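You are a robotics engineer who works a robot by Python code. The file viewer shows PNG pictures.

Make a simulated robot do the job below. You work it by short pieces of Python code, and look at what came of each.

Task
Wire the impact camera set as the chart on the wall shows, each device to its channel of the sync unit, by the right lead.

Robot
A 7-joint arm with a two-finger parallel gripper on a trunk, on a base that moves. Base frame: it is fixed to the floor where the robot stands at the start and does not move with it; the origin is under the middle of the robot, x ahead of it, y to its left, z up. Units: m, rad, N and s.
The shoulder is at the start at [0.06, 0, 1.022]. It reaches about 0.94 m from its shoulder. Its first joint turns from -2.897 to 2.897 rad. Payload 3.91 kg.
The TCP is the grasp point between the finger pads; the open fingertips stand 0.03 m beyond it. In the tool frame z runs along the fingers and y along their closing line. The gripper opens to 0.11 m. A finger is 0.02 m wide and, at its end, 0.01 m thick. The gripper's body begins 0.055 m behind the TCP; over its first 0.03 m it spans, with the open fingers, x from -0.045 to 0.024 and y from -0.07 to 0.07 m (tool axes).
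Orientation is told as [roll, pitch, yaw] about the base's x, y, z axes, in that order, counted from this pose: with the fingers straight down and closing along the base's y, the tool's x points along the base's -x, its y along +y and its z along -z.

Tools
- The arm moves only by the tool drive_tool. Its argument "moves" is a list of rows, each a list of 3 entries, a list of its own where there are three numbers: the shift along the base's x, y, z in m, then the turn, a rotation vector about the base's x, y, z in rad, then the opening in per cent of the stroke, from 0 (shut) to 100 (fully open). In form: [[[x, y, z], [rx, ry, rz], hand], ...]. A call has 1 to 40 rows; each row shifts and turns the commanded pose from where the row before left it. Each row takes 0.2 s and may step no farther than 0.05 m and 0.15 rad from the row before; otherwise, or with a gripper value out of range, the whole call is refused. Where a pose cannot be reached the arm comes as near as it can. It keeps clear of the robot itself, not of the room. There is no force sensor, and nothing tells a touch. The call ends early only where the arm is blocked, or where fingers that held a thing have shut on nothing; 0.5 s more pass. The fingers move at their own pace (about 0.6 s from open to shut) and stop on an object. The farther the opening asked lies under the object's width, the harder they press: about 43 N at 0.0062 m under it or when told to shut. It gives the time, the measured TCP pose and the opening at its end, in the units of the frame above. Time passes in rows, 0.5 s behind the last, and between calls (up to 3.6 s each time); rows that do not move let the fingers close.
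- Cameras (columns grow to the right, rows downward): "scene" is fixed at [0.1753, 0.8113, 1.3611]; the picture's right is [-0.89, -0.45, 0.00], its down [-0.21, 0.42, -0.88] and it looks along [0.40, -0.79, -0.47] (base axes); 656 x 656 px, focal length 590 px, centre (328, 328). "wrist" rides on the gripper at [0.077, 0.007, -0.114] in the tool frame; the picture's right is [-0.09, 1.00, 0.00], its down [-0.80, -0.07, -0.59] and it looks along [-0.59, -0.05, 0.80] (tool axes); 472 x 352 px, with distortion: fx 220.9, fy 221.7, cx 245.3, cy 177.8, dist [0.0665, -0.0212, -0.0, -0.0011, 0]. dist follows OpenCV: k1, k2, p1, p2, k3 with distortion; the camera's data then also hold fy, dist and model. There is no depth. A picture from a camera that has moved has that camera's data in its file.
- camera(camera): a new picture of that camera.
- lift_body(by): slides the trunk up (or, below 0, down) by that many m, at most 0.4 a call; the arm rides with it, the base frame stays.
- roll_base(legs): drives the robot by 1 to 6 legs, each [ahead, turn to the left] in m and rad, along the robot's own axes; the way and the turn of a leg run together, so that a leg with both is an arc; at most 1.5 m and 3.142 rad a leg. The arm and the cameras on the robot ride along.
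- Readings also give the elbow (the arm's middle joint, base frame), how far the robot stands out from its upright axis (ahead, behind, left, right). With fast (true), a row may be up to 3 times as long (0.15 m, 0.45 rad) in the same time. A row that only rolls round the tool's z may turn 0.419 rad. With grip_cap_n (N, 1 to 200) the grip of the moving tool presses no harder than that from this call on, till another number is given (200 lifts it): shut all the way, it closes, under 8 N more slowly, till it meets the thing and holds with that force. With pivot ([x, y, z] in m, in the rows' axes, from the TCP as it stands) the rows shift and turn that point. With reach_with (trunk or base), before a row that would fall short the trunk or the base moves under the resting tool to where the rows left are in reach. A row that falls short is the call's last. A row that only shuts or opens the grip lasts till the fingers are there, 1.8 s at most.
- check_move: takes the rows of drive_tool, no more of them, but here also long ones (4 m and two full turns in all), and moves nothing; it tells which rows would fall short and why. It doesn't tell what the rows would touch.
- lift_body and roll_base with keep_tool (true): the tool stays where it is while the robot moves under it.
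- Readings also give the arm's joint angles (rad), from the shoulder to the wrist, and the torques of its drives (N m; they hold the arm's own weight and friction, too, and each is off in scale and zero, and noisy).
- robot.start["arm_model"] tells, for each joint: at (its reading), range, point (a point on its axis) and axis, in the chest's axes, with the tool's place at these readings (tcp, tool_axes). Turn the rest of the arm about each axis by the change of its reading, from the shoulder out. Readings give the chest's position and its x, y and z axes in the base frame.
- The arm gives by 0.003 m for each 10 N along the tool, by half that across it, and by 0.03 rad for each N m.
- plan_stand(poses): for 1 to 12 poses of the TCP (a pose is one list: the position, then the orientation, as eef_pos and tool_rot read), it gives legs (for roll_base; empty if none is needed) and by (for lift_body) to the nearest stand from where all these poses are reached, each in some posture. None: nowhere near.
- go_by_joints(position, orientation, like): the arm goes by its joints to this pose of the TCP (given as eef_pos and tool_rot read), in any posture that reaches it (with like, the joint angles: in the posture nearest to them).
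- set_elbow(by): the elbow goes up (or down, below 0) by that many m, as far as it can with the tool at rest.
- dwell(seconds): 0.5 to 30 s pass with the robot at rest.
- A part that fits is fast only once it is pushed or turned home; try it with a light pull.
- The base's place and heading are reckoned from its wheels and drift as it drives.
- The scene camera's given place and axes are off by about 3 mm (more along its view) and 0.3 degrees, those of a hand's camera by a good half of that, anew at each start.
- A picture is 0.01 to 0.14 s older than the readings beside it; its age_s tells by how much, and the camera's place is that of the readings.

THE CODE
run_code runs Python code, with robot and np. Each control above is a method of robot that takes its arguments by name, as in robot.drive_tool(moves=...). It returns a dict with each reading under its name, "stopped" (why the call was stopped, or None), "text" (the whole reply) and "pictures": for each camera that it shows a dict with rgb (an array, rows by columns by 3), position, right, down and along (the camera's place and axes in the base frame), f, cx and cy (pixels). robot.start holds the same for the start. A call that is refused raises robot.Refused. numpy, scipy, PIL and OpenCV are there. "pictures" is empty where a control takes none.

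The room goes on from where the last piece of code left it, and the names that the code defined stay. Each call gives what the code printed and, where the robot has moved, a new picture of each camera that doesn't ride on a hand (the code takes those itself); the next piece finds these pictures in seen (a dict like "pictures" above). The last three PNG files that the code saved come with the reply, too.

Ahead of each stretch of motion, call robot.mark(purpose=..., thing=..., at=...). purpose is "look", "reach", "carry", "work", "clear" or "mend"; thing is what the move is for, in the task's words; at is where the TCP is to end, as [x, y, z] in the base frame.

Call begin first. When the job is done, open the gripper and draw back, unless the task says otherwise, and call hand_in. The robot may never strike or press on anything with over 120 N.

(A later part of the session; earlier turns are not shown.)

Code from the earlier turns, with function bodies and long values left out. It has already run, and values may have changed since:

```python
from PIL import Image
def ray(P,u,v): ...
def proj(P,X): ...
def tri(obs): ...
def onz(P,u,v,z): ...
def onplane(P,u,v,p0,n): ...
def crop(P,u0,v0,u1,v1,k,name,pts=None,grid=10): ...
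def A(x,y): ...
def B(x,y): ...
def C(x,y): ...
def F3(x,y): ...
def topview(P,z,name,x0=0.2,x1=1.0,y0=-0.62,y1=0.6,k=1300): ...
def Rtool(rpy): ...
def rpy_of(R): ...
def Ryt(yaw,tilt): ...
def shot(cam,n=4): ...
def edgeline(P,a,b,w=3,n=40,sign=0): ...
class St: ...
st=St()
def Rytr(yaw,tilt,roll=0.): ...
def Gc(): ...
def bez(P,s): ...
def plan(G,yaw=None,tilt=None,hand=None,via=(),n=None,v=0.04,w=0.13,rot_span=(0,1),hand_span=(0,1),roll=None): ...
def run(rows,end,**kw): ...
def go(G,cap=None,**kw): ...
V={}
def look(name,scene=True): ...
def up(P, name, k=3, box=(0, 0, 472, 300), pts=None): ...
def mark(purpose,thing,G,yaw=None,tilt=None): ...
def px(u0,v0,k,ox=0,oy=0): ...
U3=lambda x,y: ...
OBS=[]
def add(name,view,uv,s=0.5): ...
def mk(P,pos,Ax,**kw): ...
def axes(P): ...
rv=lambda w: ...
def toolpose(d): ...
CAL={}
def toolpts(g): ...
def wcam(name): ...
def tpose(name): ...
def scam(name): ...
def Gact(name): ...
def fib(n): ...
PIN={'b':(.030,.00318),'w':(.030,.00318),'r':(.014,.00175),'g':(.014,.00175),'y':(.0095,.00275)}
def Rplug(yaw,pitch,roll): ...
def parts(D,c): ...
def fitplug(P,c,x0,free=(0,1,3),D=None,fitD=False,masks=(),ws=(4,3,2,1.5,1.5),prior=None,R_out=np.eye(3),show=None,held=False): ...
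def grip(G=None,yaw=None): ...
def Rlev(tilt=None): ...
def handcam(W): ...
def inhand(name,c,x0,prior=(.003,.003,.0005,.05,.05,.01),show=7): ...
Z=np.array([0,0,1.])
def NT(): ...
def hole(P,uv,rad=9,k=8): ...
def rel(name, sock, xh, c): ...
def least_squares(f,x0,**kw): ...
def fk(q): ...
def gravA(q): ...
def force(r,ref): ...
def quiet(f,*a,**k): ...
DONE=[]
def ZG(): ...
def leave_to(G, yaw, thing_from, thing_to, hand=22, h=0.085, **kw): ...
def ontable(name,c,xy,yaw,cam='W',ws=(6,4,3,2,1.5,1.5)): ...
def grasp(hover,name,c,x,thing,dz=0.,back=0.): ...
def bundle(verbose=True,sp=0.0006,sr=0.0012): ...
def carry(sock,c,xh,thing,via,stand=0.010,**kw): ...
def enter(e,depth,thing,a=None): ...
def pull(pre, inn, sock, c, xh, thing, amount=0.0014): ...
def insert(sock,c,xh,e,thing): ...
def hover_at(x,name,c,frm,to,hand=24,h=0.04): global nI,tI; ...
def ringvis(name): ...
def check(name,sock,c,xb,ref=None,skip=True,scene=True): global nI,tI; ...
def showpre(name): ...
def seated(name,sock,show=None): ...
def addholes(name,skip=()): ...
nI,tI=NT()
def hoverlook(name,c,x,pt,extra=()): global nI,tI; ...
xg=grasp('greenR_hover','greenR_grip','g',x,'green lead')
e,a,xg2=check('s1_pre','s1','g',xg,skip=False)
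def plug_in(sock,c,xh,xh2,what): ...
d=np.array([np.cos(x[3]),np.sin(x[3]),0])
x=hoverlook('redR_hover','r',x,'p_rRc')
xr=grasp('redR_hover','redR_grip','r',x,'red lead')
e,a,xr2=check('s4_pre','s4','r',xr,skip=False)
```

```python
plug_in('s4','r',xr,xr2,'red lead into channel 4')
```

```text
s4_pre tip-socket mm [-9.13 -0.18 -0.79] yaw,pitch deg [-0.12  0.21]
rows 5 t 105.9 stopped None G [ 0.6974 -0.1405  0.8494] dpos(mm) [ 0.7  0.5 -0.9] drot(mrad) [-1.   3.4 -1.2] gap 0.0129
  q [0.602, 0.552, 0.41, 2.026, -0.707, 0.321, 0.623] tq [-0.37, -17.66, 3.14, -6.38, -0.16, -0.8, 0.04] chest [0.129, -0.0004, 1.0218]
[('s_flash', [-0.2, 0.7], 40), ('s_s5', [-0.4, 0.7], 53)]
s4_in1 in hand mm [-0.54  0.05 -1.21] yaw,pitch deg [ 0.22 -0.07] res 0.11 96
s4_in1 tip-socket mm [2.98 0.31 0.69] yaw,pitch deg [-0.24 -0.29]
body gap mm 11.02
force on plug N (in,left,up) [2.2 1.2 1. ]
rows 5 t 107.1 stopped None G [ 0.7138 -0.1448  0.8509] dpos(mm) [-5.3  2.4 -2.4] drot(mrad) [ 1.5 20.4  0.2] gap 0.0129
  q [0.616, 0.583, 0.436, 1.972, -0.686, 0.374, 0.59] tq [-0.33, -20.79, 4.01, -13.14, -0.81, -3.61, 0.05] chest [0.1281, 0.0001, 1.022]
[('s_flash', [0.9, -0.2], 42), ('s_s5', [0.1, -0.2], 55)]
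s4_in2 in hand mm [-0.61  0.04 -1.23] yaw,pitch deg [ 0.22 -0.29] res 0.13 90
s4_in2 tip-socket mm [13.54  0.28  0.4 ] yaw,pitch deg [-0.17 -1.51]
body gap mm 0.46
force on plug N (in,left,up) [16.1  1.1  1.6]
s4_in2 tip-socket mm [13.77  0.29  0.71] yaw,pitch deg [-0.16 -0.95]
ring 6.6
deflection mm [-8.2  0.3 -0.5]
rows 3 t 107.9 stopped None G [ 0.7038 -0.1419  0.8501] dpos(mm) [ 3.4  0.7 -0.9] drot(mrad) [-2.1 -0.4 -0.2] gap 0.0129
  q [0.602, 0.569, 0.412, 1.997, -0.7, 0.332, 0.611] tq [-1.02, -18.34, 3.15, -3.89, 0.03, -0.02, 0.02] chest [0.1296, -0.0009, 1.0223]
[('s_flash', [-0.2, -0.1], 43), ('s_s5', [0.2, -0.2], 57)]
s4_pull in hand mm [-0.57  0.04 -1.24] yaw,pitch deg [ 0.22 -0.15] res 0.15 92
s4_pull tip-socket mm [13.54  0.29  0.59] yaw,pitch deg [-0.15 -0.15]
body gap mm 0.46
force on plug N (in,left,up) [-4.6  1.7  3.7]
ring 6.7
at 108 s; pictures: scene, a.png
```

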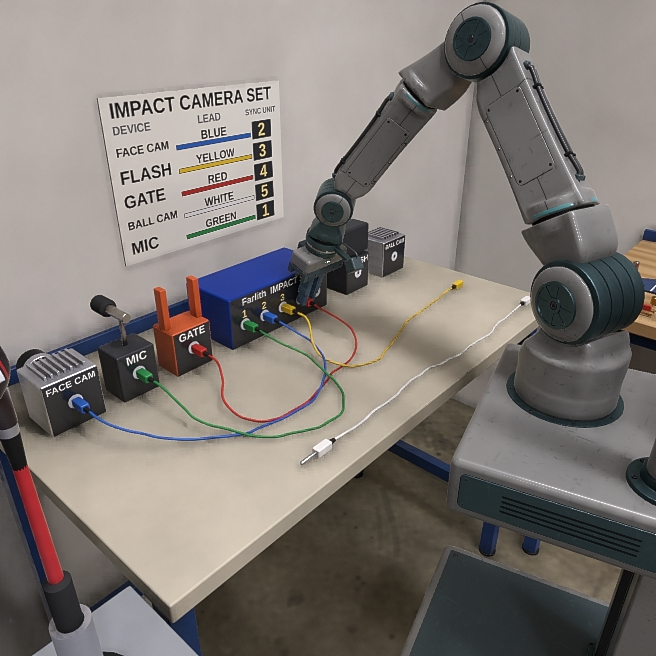

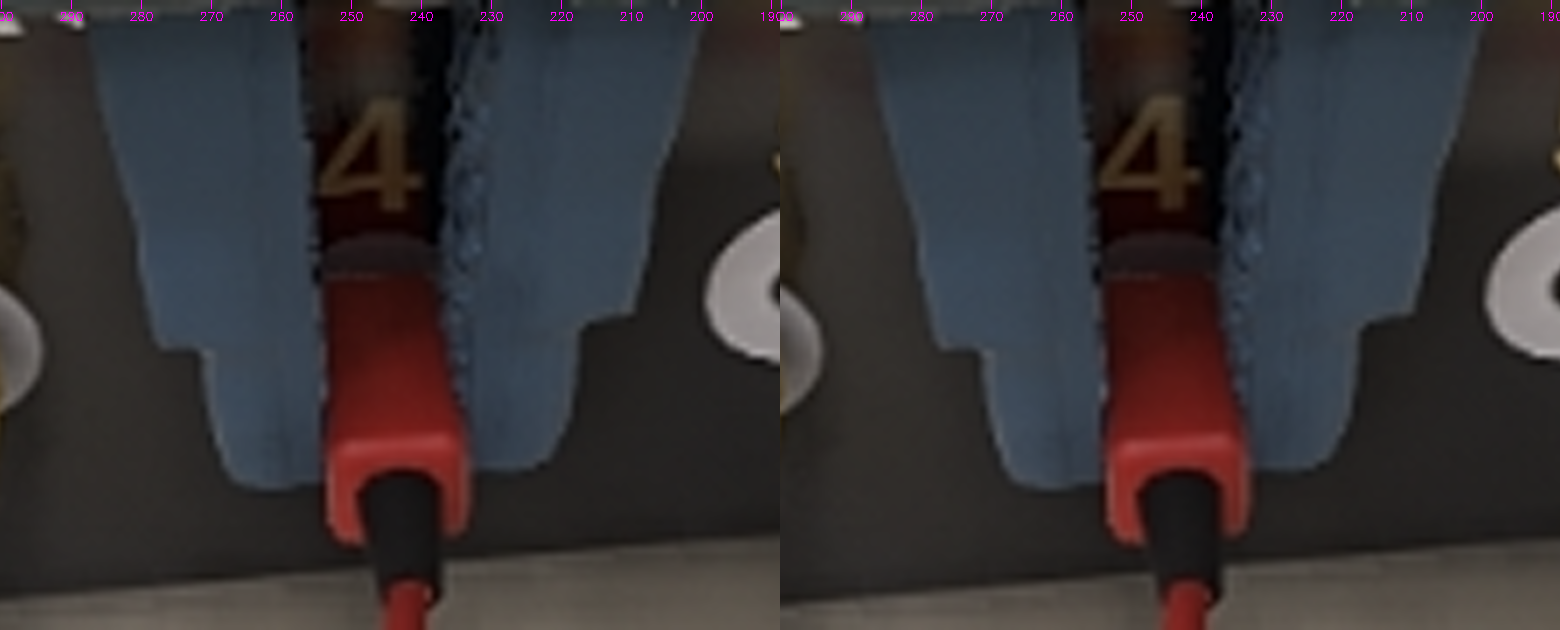

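```python
DONE.append('s4')
Sc=CAL['cs']['S']; aL=CAL['X']['t_flashL']
for nm,q in[('head front top',B(990,160)),('head front low',B(985,342)),('base front top',B(1030,355))]:
    for da in(0,0.005):
        X=onplane(Sc,*q,aL+tI*da,tI); print(nm,da,'behind ring',round((X@nI-CAL['d'])*1e3,1),'height',round((X[2]-CAL['zt'])*1e3,1))
BODY=np.array([[x_,y_,z_] for x_ in(-.045,.024) for y_ in(-.07,.07) for z_ in(-.055,-.11)])
def clearance(rows):
    p=st.p.copy();R=st.R.copy();out=[]
    for r_ in rows:
        p=p+r_[0];R=rv(np.array(r_[1]))@R; X=p+BODY@R.T
        out.append(np.hypot(np.maximum(CAL['d']-X@nI,0),np.maximum(X[:,2]-0.952,0)).min())
    return (np.array(out)*1e3).round()
x,_=ontable('s4_pull','y',[0.472,-0.452],np.radians(-102),'S')
d=np.array([np.cos(x[3]),np.sin(x[3]),0]); G=x[:3]+Z*0.04-d*0.006; g0=Gc()
rows,end=plan(G,yaw=x[3],via=[g0+Z*0.085-nI*0.035,(g0+G)/2-nI*0.03+Z*0.05,G+Z*0.04],rot_span=(0.2,1)); cl=clearance(rows); print(cl); assert cl[3:].min()>10
leave_to(G,x[3],'red lead','yellow lead',hand=24)
add('p_yR2','S',proj(CAL['cs']['S'],x[:3]),.4)
x=hoverlook('yelR_hover','y',x,'p_yR2')
```

```text
head front top 0 behind ring 19.3 height 142.8
head front top 0.005 behind ring 15.1 height 145.0
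head front low 0 behind ring 20.5 height 82.3
head front low 0.005 behind ring 16.3 height 84.9
base front top 0 behind ring 1.9 height 82.8
base front top 0.005 behind ring -2.2 height 85.3
s4_pull y [ 0.473  -0.4499  0.8096] -103.3 0.1 40
[ 7. 13. 24. 36. 45. 54. 61. 67. 71. 75. 77. 80. 82. 84. 86. 88. 90. 91.
 92. 93.]
rows 1 t 108.7 stopped None G [ 0.7038 -0.1419  0.8501] dpos(mm) [ 0.1  1.9 -1.2] drot(mrad) [-3.  -0.2  8.5] gap 0.0268
  q [0.606, 0.564, 0.415, 2.005, -0.702, 0.326, 0.604] tq [0.36, -16.58, 2.23, -5.26, -0.02, -0.16, 0.04] chest [0.1284, 0.0012, 1.0227]
every row is in reach
rows 20 t 113.2 stopped None G [ 0.4744 -0.444   0.8496] dpos(mm) [ 0.9  0.6 -0.8] drot(mrad) [ 1.8 -1.4  2.2] gap 0.0268
  q [0.806, 0.565, -0.091, 1.93, -0.501, 0.483, 1.349] tq [0.25, -18.57, -0.58, -5.13, -0.3, -0.1, 0.04] chest [0.1284, 0.0011, 1.0222]
[]
yelR_hover y [ 0.4729 -0.4515  0.8096] -105.3 0.14 135
cost 71.6 n 382 zt,hp,hs,yaw,d,pitch [ 0.8041  0.0055  0.043  -0.2584  0.7352  0.05  ]
rolled rms 0.24 [('p_yL', array([-1.1, -0.3]))] [ 0.2 -0.3  0.  -0.4 -0.5 -0.1]
yelR_hover rms 0.01 [] [ 0.1  0.1 -0.1  0.  -0.   0. ]
yelR_hover y [ 0.473  -0.4513  0.8096] -105.29 0.13 135
at 113 s; pictures: scene, b.png
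```

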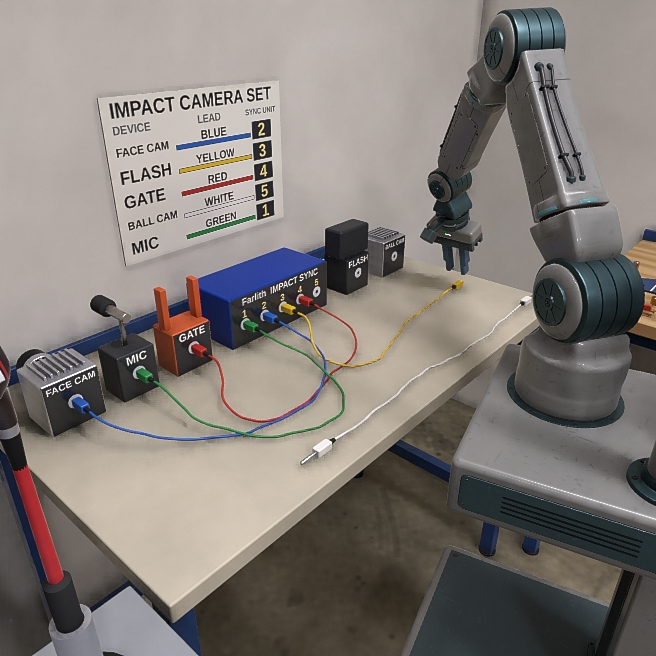

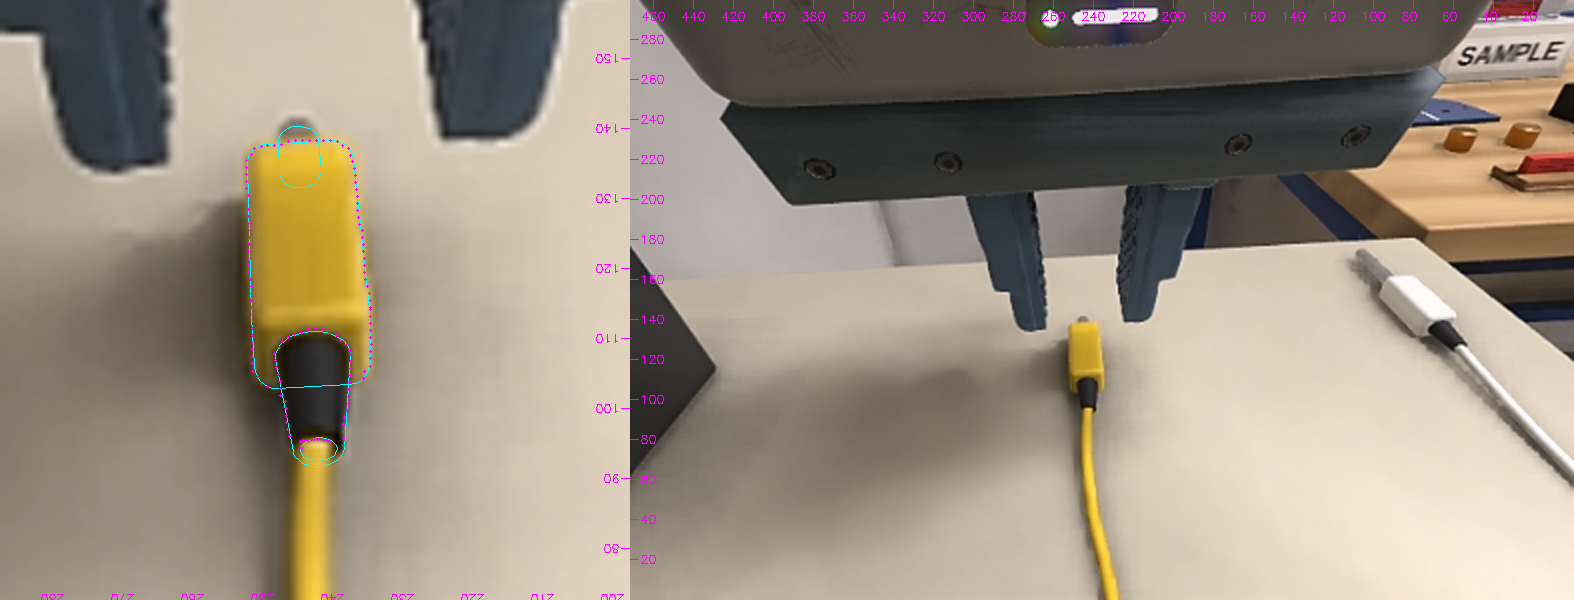

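```python
xwR,_=ontable('yelR_hover','w',CAL['X']['p_wR'],np.radians(-104))
xy_=grasp('yelR_hover','yelR_grip','y',x,'yellow lead')
assert 0.0115<st.r['finger_gap']<0.0145 and abs(xy_[0])<0.002 and not st.r['stopped']
carry('flash','y',xy_,'yellow lead to FLASH',lambda g0,G:[g0+Z*0.10,(g0+G)/2+Z*0.11-nI*0.01,G-nI*0.045+Z*0.04],rot_span=(0.08,0.85))
e,a,xy2=check('flash_pre','flash','y',xy_,skip=False); showpre('flash_pre')
```

```text
yelR_hover w [ 0.316  -0.4311  0.8096] -104.59 0.12 176
off [ 1.1441  0.9399 -1.2183]
rows 7 t 114.9 stopped None G [ 0.4718 -0.4522  0.8114] dpos(mm) [ 1.3 -0.5 -0.8] drot(mrad) [ 0.1 -0.   4.4] gap 0.0127
  q [0.787, 0.658, -0.134, 1.909, -0.504, 0.421, 1.398] tq [0.27, -19.32, -1.13, -4.86, -0.23, 0.02, 0.07] chest [0.1285, 0.0011, 1.0222]
z0 -0.0009321447278277661
yelR_grip in hand mm [-0.18 -0.09 -0.74] yaw,pitch deg [-0.39  0.28] res 0.13 92
every row is in reach
rows 21 t 119.6 stopped None G [ 0.6393 -0.3219  0.8478] dpos(mm) [ 2.9  0.9 -1.3] drot(mrad) [-2.1 -0.4 -1.3] gap 0.0127
  q [1.131, 0.658, 0.592, 1.913, -0.571, 0.386, 0.066] tq [-0.29, -17.73, 3.14, -5.44, -0.14, -0.19, 0.12] chest [0.1284, 0.0012, 1.0223]
[('s_ball', [-0.5, -0.1], 49), ('s_flash', [-0.1, -0.2], 41), ('s_s5', [-0.3, -0.2], 66)]
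flash_pre in hand mm [-0.22  0.15 -0.8 ] yaw,pitch deg [0.22 0.81] res 0.14 93
flash_pre tip-socket mm [-8.66  0.75  0.18] yaw,pitch deg [-0.2   0.82]
body gap mm 18.16
at 120 s; pictures: scene, a.png, b.png
```

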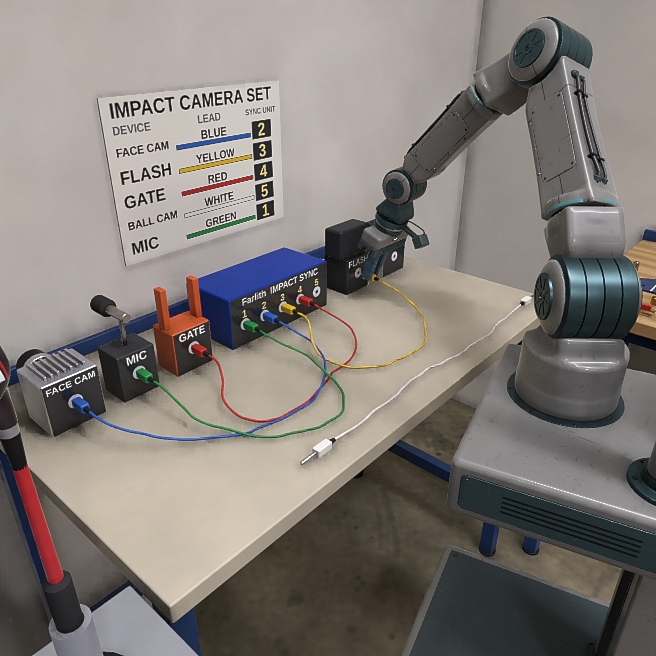

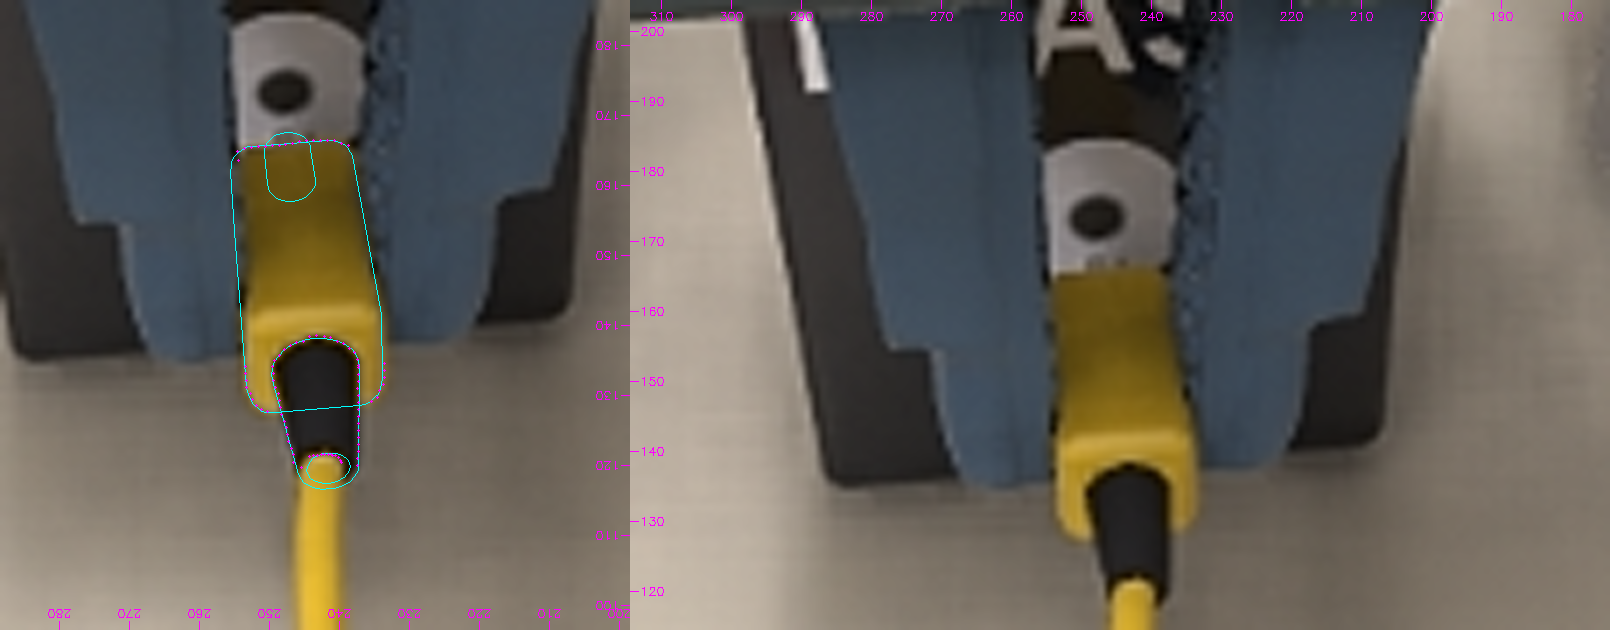

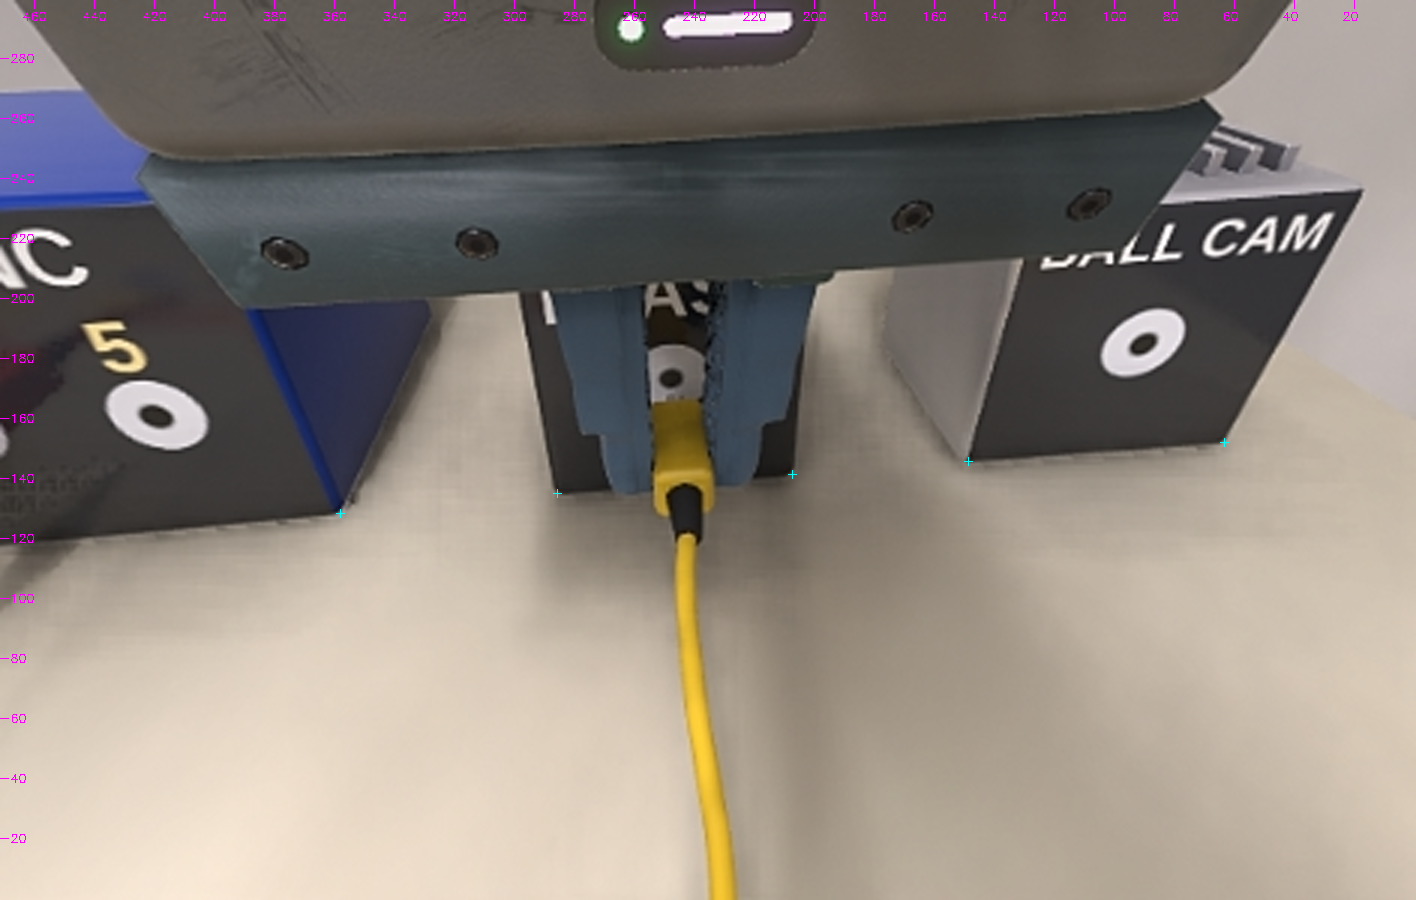

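```python
xy2[1]=-0.0001
plug_in('flash','y',xy_,xy2,'yellow lead into FLASH')
```

```text
flash_pre tip-socket mm [-8.64  0.5   0.09] yaw,pitch deg [-0.2   0.55]
rows 5 t 121.0 stopped None G [ 0.6524 -0.3258  0.848 ] dpos(mm) [-0.9  2.   0.2] drot(mrad) [1.6 5.9 1.4] gap 0.0127
  q [1.115, 0.679, 0.592, 1.869, -0.567, 0.415, 0.061] tq [-0.57, -18.17, 4.1, -7.13, -0.18, -1.22, 0.09] chest [0.1281, 0.0013, 1.0223]
[('s_ball', [-0.0, 0.1], 54), ('s_s5', [0.7, 0.2], 70)]
flash_in1 in hand mm [-0.16  0.15 -0.76] yaw,pitch deg [0.22 0.42] res 0.16 93
flash_in1 tip-socket mm [2.72 0.42 0.53] yaw,pitch deg [-0.04  0.08]
body gap mm 6.78
force on plug N (in,left,up) [ 4.7 -0.6 -1.1]
rows 5 t 122.2 stopped None G [ 0.6645 -0.329   0.8495] dpos(mm) [-5.2  2.7  0. ] drot(mrad) [ 5.2 19.4  1.4] gap 0.0127
  q [1.098, 0.696, 0.59, 1.831, -0.562, 0.45, 0.059] tq [-2.85, -20.26, 6.88, -11.47, -0.18, -3.81, 0.08] chest [0.1269, 0.0009, 1.0218]
[('s_ball', [-1.4, -0.2], 56), ('s_s5', [0.2, -0.4], 73)]
flash_in2 in hand mm [-0.24  0.06 -0.79] yaw,pitch deg [0.22 0.21] res 0.16 91
flash_in2 tip-socket mm [9.31 0.18 0.43] yaw,pitch deg [-0.11 -0.94]
body gap mm 0.19
force on plug N (in,left,up) [15.5 -0.4 -0.3]
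flash_in2 tip-socket mm [9.35 0.03 0.58] yaw,pitch deg [-0.11 -0.61]
ring 6.7
deflection mm [-8.  -0.  -0.8]
rows 3 t 123.1 stopped None G [ 0.6546 -0.3264  0.8484] dpos(mm) [4.2 0.5 0.3] drot(mrad) [-3.  -0.2 -0.6] gap 0.0127
  q [1.105, 0.684, 0.585, 1.855, -0.565, 0.41, 0.063] tq [0.62, -18.43, 3.04, -3.99, -0.05, 0.11, 0.04] chest [0.1301, 0.0008, 1.0219]
[('s_ball', [-0.6, -0.1], 56), ('s_s5', [-0.6, -0.2], 74)]
flash_pull in hand mm [-0.14  0.04 -0.77] yaw,pitch deg [0.22 0.22] res 0.18 87
flash_pull tip-socket mm [9.4  0.32 0.57] yaw,pitch deg [-0.18  0.31]
body gap mm 0.1
force on plug N (in,left,up) [-4.2  0.6  1.3]
ring 6.9
at 123 s; pictures: scene, a.png
```

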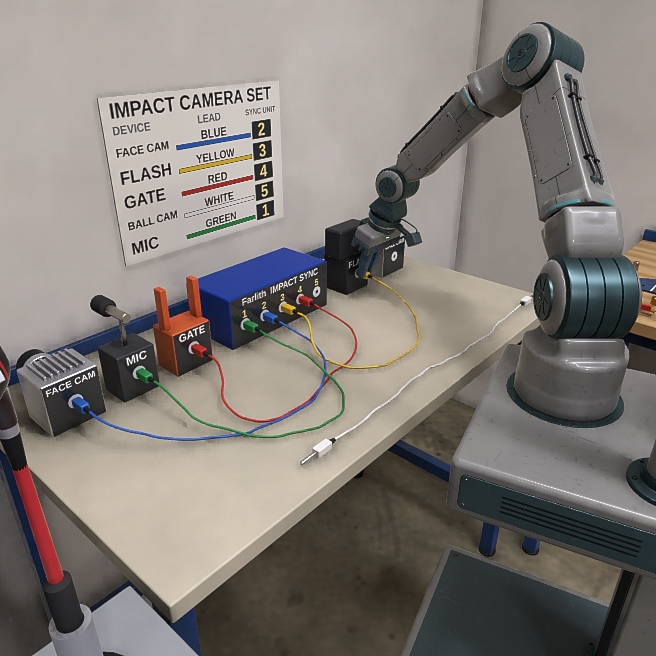

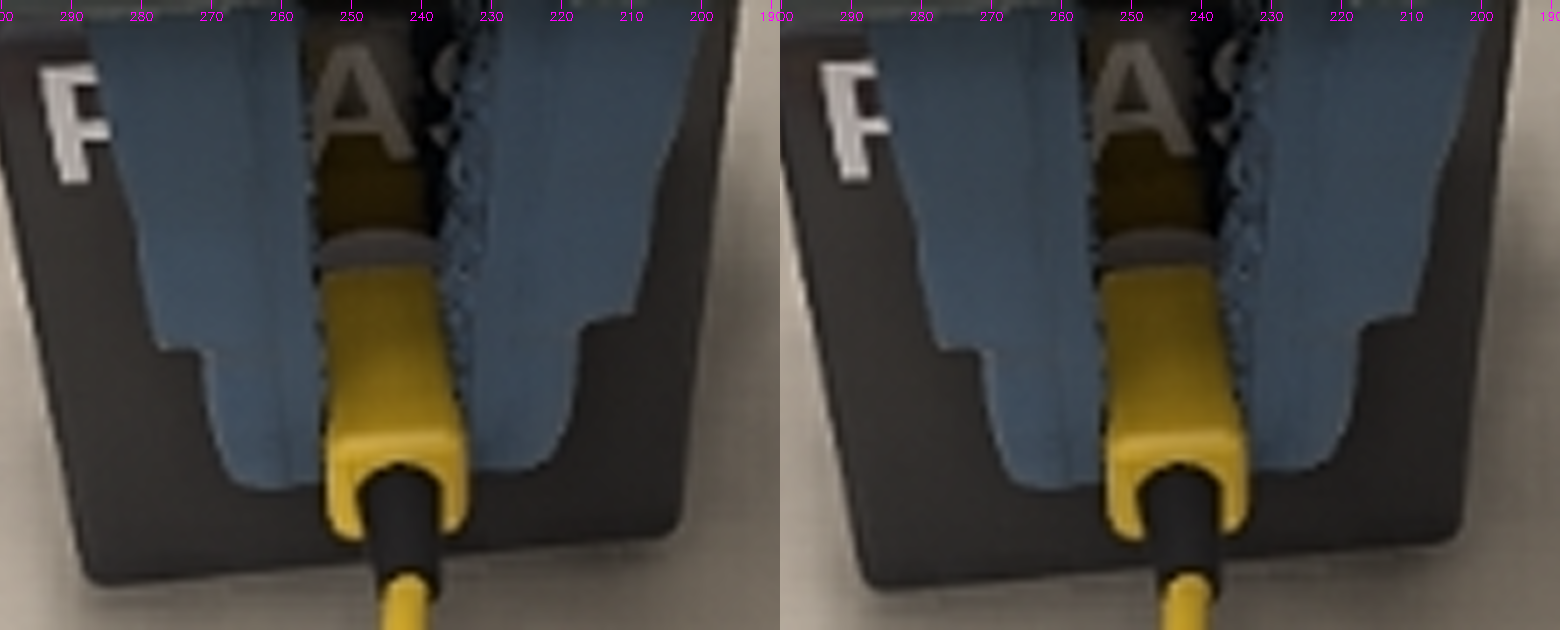

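```python
DONE.append('flash')
x=xwR.copy(); d=np.array([np.cos(x[3]),np.sin(x[3]),0]); G=x[:3]+Z*0.04-d*0.006; g0=Gc()
rows,end=plan(G,yaw=x[3],via=[g0+Z*0.085-nI*0.035,(g0+G)/2-nI*0.03+Z*0.05,G+Z*0.04],rot_span=(0.2,1)); cl=clearance(rows); print(cl); assert cl[3:].min()>10
assert robot.check_move(moves=rows)['text'].startswith('every')
leave_to(G,x[3],'yellow lead','white lead',hand=24)
add('p_wR2','yelR_hover',proj(wcam('yelR_hover'),xwR[:3]),.3)
x=hoverlook('whiteR_hover','w',x,'p_wR2')
```

```text
[  8.  14.  26.  41.  56.  72.  90. 108. 127. 146. 166. 184. 201. 215.
 227. 236. 242. 246. 249. 250.]
rows 1 t 123.7 stopped None G [ 0.6546 -0.3264  0.8484] dpos(mm) [ 0.5  0.6 -0.6] drot(mrad) [-3.5 -2.1 -1.6] gap 0.0267
  q [1.107, 0.682, 0.585, 1.861, -0.565, 0.407, 0.063] tq [-0.01, -18.25, 3.8, -5.51, -0.03, -0.2, 0.02] chest [0.1297, 0.0008, 1.022]
every row is in reach
rows 20 t 128.2 stopped None G [ 0.3175 -0.4253  0.8496] dpos(mm) [ 2.1  0.9 -1.3] drot(mrad) [-0.2 -0.9  3.8] gap 0.0267
  q [0.974, 0.405, -0.22, 2.257, -0.539, 0.244, 1.168] tq [-0.33, -14.02, -1.25, -4.17, -0.23, -0.2, 0.11] chest [0.1284, -0.002, 1.0206]
[]
whiteR_hover w [ 0.315  -0.4312  0.8096] -104.6 0.15 162
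cost 73.6 n 402 zt,hp,hs,yaw,d,pitch [ 0.8041  0.0054  0.043  -0.2585  0.7352  0.05  ]
rolled rms 0.24 [('p_yL', array([-1.1, -0.3]))] [ 0.1 -0.3  0.1 -0.4 -0.4 -0. ]
whiteR_hover rms 0.02 [] [ 0.2 -0.  -0.  -0.  -0.1  0. ]
whiteR_hover w [ 0.3152 -0.4313  0.8095] -104.6 0.15 162
at 128 s; pictures: scene, b.png
```

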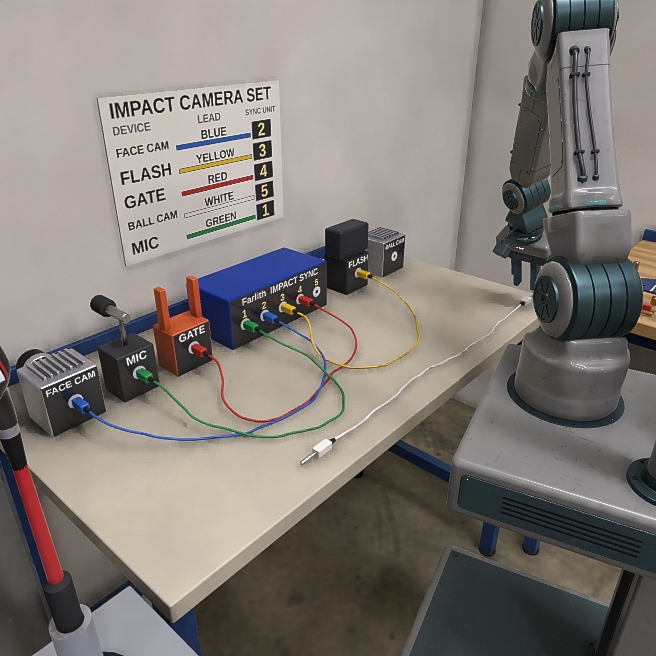

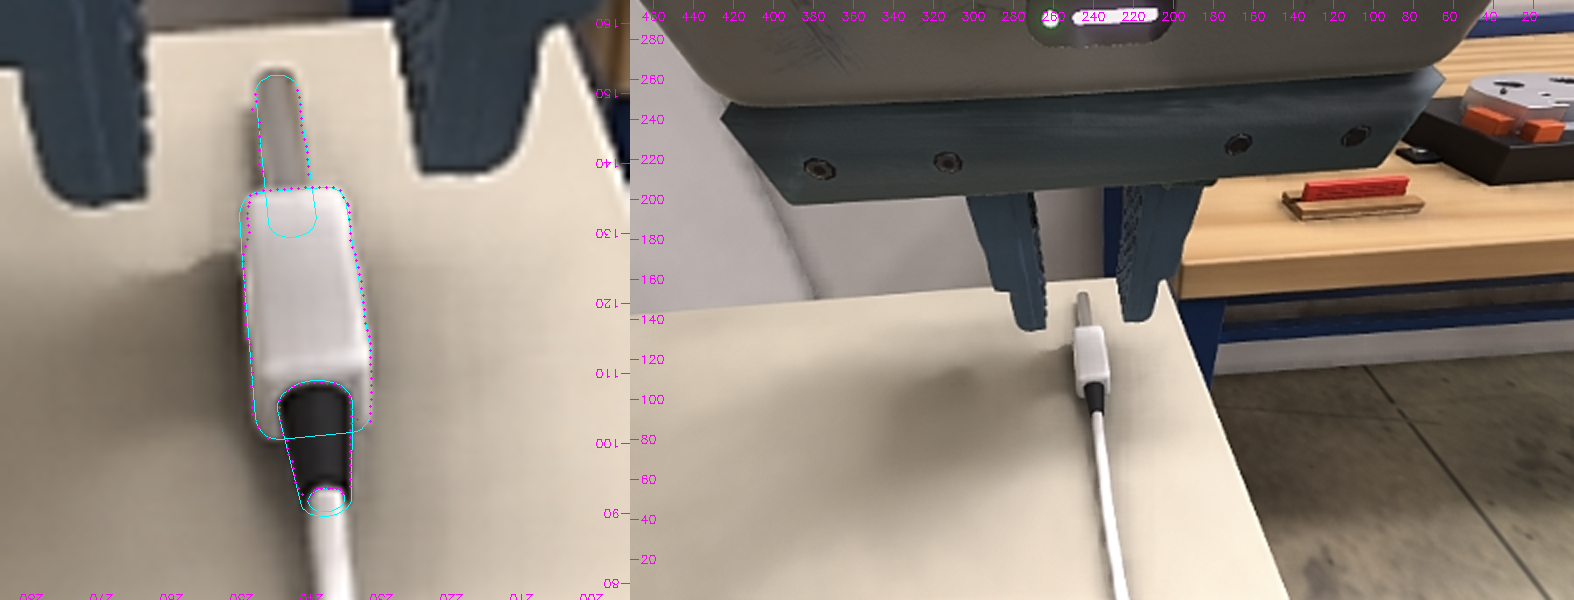

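```python
xw=grasp('whiteR_hover','whiteR_grip','w',x,'white lead')
assert 0.0115<st.r['finger_gap']<0.0145 and abs(xw[0])<0.002 and not st.r['stopped']
carry('ball','w',xw,'white lead to BALL CAM',lambda g0,G:[g0+Z*0.08+tI*0.01,(g0+G)/2+Z*0.07+tI*0.02,G-nI*0.06+Z*0.02],rot_span=(0.1,0.9))
e,a,xw2=check('ball_pre','ball','w',xw,skip=False); showpre('ball_pre')
```

```text
off [ 2.0134  0.0269 -0.6395]
rows 7 t 130.1 stopped None G [ 0.3132 -0.4313  0.811 ] dpos(mm) [1.3 0.9 0.6] drot(mrad) [-1.9  0.5 -1.8] gap 0.0129
  q [0.93, 0.517, -0.29, 2.251, -0.552, 0.134, 1.203] tq [-0.63, -15.73, -1.62, -3.43, -0.13, -0.02, 0.12] chest [0.1285, -0.0021, 1.0206]
z0 -0.0012148907207145676
whiteR_grip in hand mm [ 0.75  0.09 -1.32] yaw,pitch deg [0.03 0.22] res 0.15 111
every row is in reach
rows 20 t 134.6 stopped None G [ 0.5829 -0.4515  0.8484] dpos(mm) [0.9 0.7 0.1] drot(mrad) [-1.5  1.5 -0.2] gap 0.0129
  q [1.44, 0.813, 0.73, 1.703, -0.565, 0.552, -0.244] tq [-0.15, -20.33, 4.72, -4.92, -0.07, -0.37, 0.07] chest [0.1285, -0.0023, 1.0205]
[('s_ball', [0.1, -0.6], 44)]
ball_pre in hand mm [ 0.75  0.16 -1.38] yaw,pitch deg [0.22 0.29] res 0.13 110
ball_pre tip-socket mm [-9.24  0.04  0.51] yaw,pitch deg [-0.17  0.24]
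body gap mm 39.24
at 135 s; pictures: scene, a.png, b.png
```

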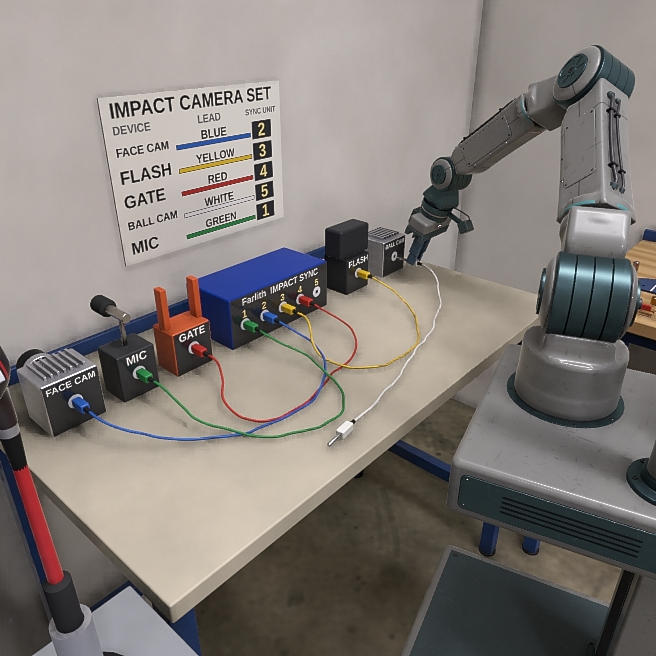

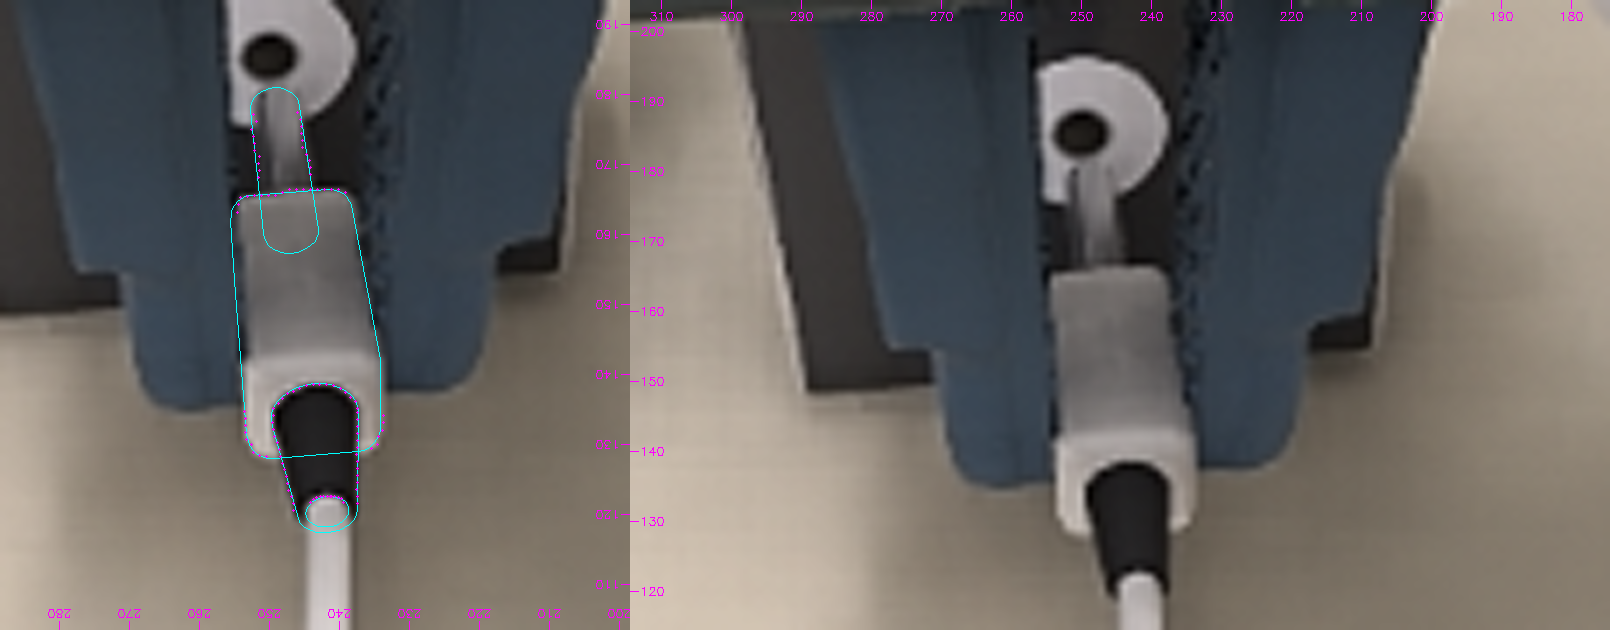

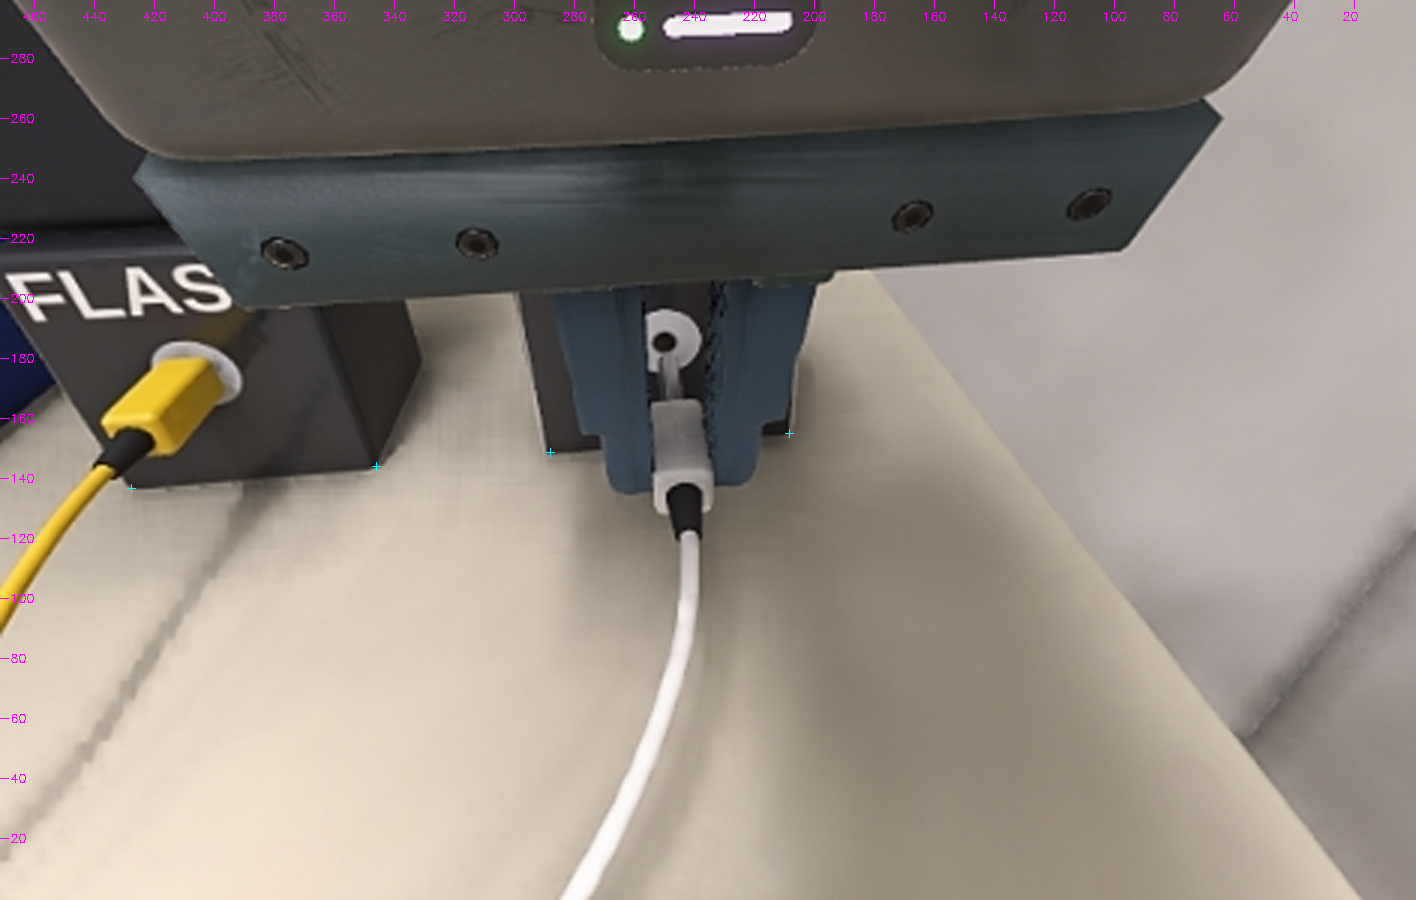

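```python
xw2[1]=0
plug_in('ball','w',xw,xw2,'white lead into BALL CAM')
k=[n for n in V if n.startswith('ball') and 'S' in V[n]][-1]
topview(scam(k),CAL['zt']+.005,'b.png');
```

```text
ball_pre tip-socket mm [-9.23 -0.12  0.51] yaw,pitch deg [-0.17  0.2 ]
rows 5 t 136.1 stopped None G [ 0.5967 -0.455   0.8482] dpos(mm) [2.1 0.5 1.3] drot(mrad) [ 1.8 -0.4 -0.8] gap 0.0129
  q [1.408, 0.831, 0.723, 1.66, -0.564, 0.567, -0.239] tq [-0.27, -18.94, 4.72, -5.19, 0.0, -0.27, 0.01] chest [0.1283, -0.002, 1.0205]
[]
ball_in1 in hand mm [ 0.76  0.13 -1.38] yaw,pitch deg [0.2  0.34] res 0.15 110
ball_in1 tip-socket mm [4.96 0.65 0.78] yaw,pitch deg [-0.19  0.34]
body gap mm 25.04
force on plug N (in,left,up) [ 2.6 -1.  -3.7]
rows 8 t 137.8 stopped None G [ 0.6286 -0.4635  0.8497] dpos(mm) [-6.5  2.9  1.4] drot(mrad) [ 8.2 12.4  2.2] gap 0.0129
  q [1.354, 0.881, 0.724, 1.557, -0.581, 0.637, -0.218] tq [-4.32, -21.08, 9.39, -9.39, 0.24, -3.53, 0.2] chest [0.1277, 0.002, 1.0213]
[]
ball_in2 in hand mm [ 0.66  0.08 -1.39] yaw,pitch deg [0.22 0.09] res 0.16 91
ball_in2 tip-socket mm [29.92  0.09  1.73] yaw,pitch deg [-0.09 -0.67]
body gap mm 0.08
force on plug N (in,left,up) [17.4 -2.4 -3.8]
ball_in2 tip-socket mm [30.01  0.01  1.91] yaw,pitch deg [-0.09 -0.5 ]
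ring 2.1
deflection mm [-7.9 -0.1  0.7]
rows 3 t 138.6 stopped None G [ 0.6187 -0.4609  0.8501] dpos(mm) [3.1 0.6 0.7] drot(mrad) [-1.8  0.5 -1.2] gap 0.0129
  q [1.363, 0.871, 0.723, 1.58, -0.581, 0.613, -0.215] tq [-0.85, -21.67, 6.09, -4.82, 0.15, -0.21, 0.02] chest [0.1296, -0.0001, 1.0212]
[]
ball_pull in hand mm [ 0.67  0.05 -1.4 ] yaw,pitch deg [0.22 0.05] res 0.17 91
ball_pull tip-socket mm [29.61  0.09  1.2 ] yaw,pitch deg [-0.26 -0.03]
body gap mm 0.39
force on plug N (in,left,up) [-0.   1.7  1. ]
ring 3.9
at 139 s; pictures: scene, a.png, b.png
```

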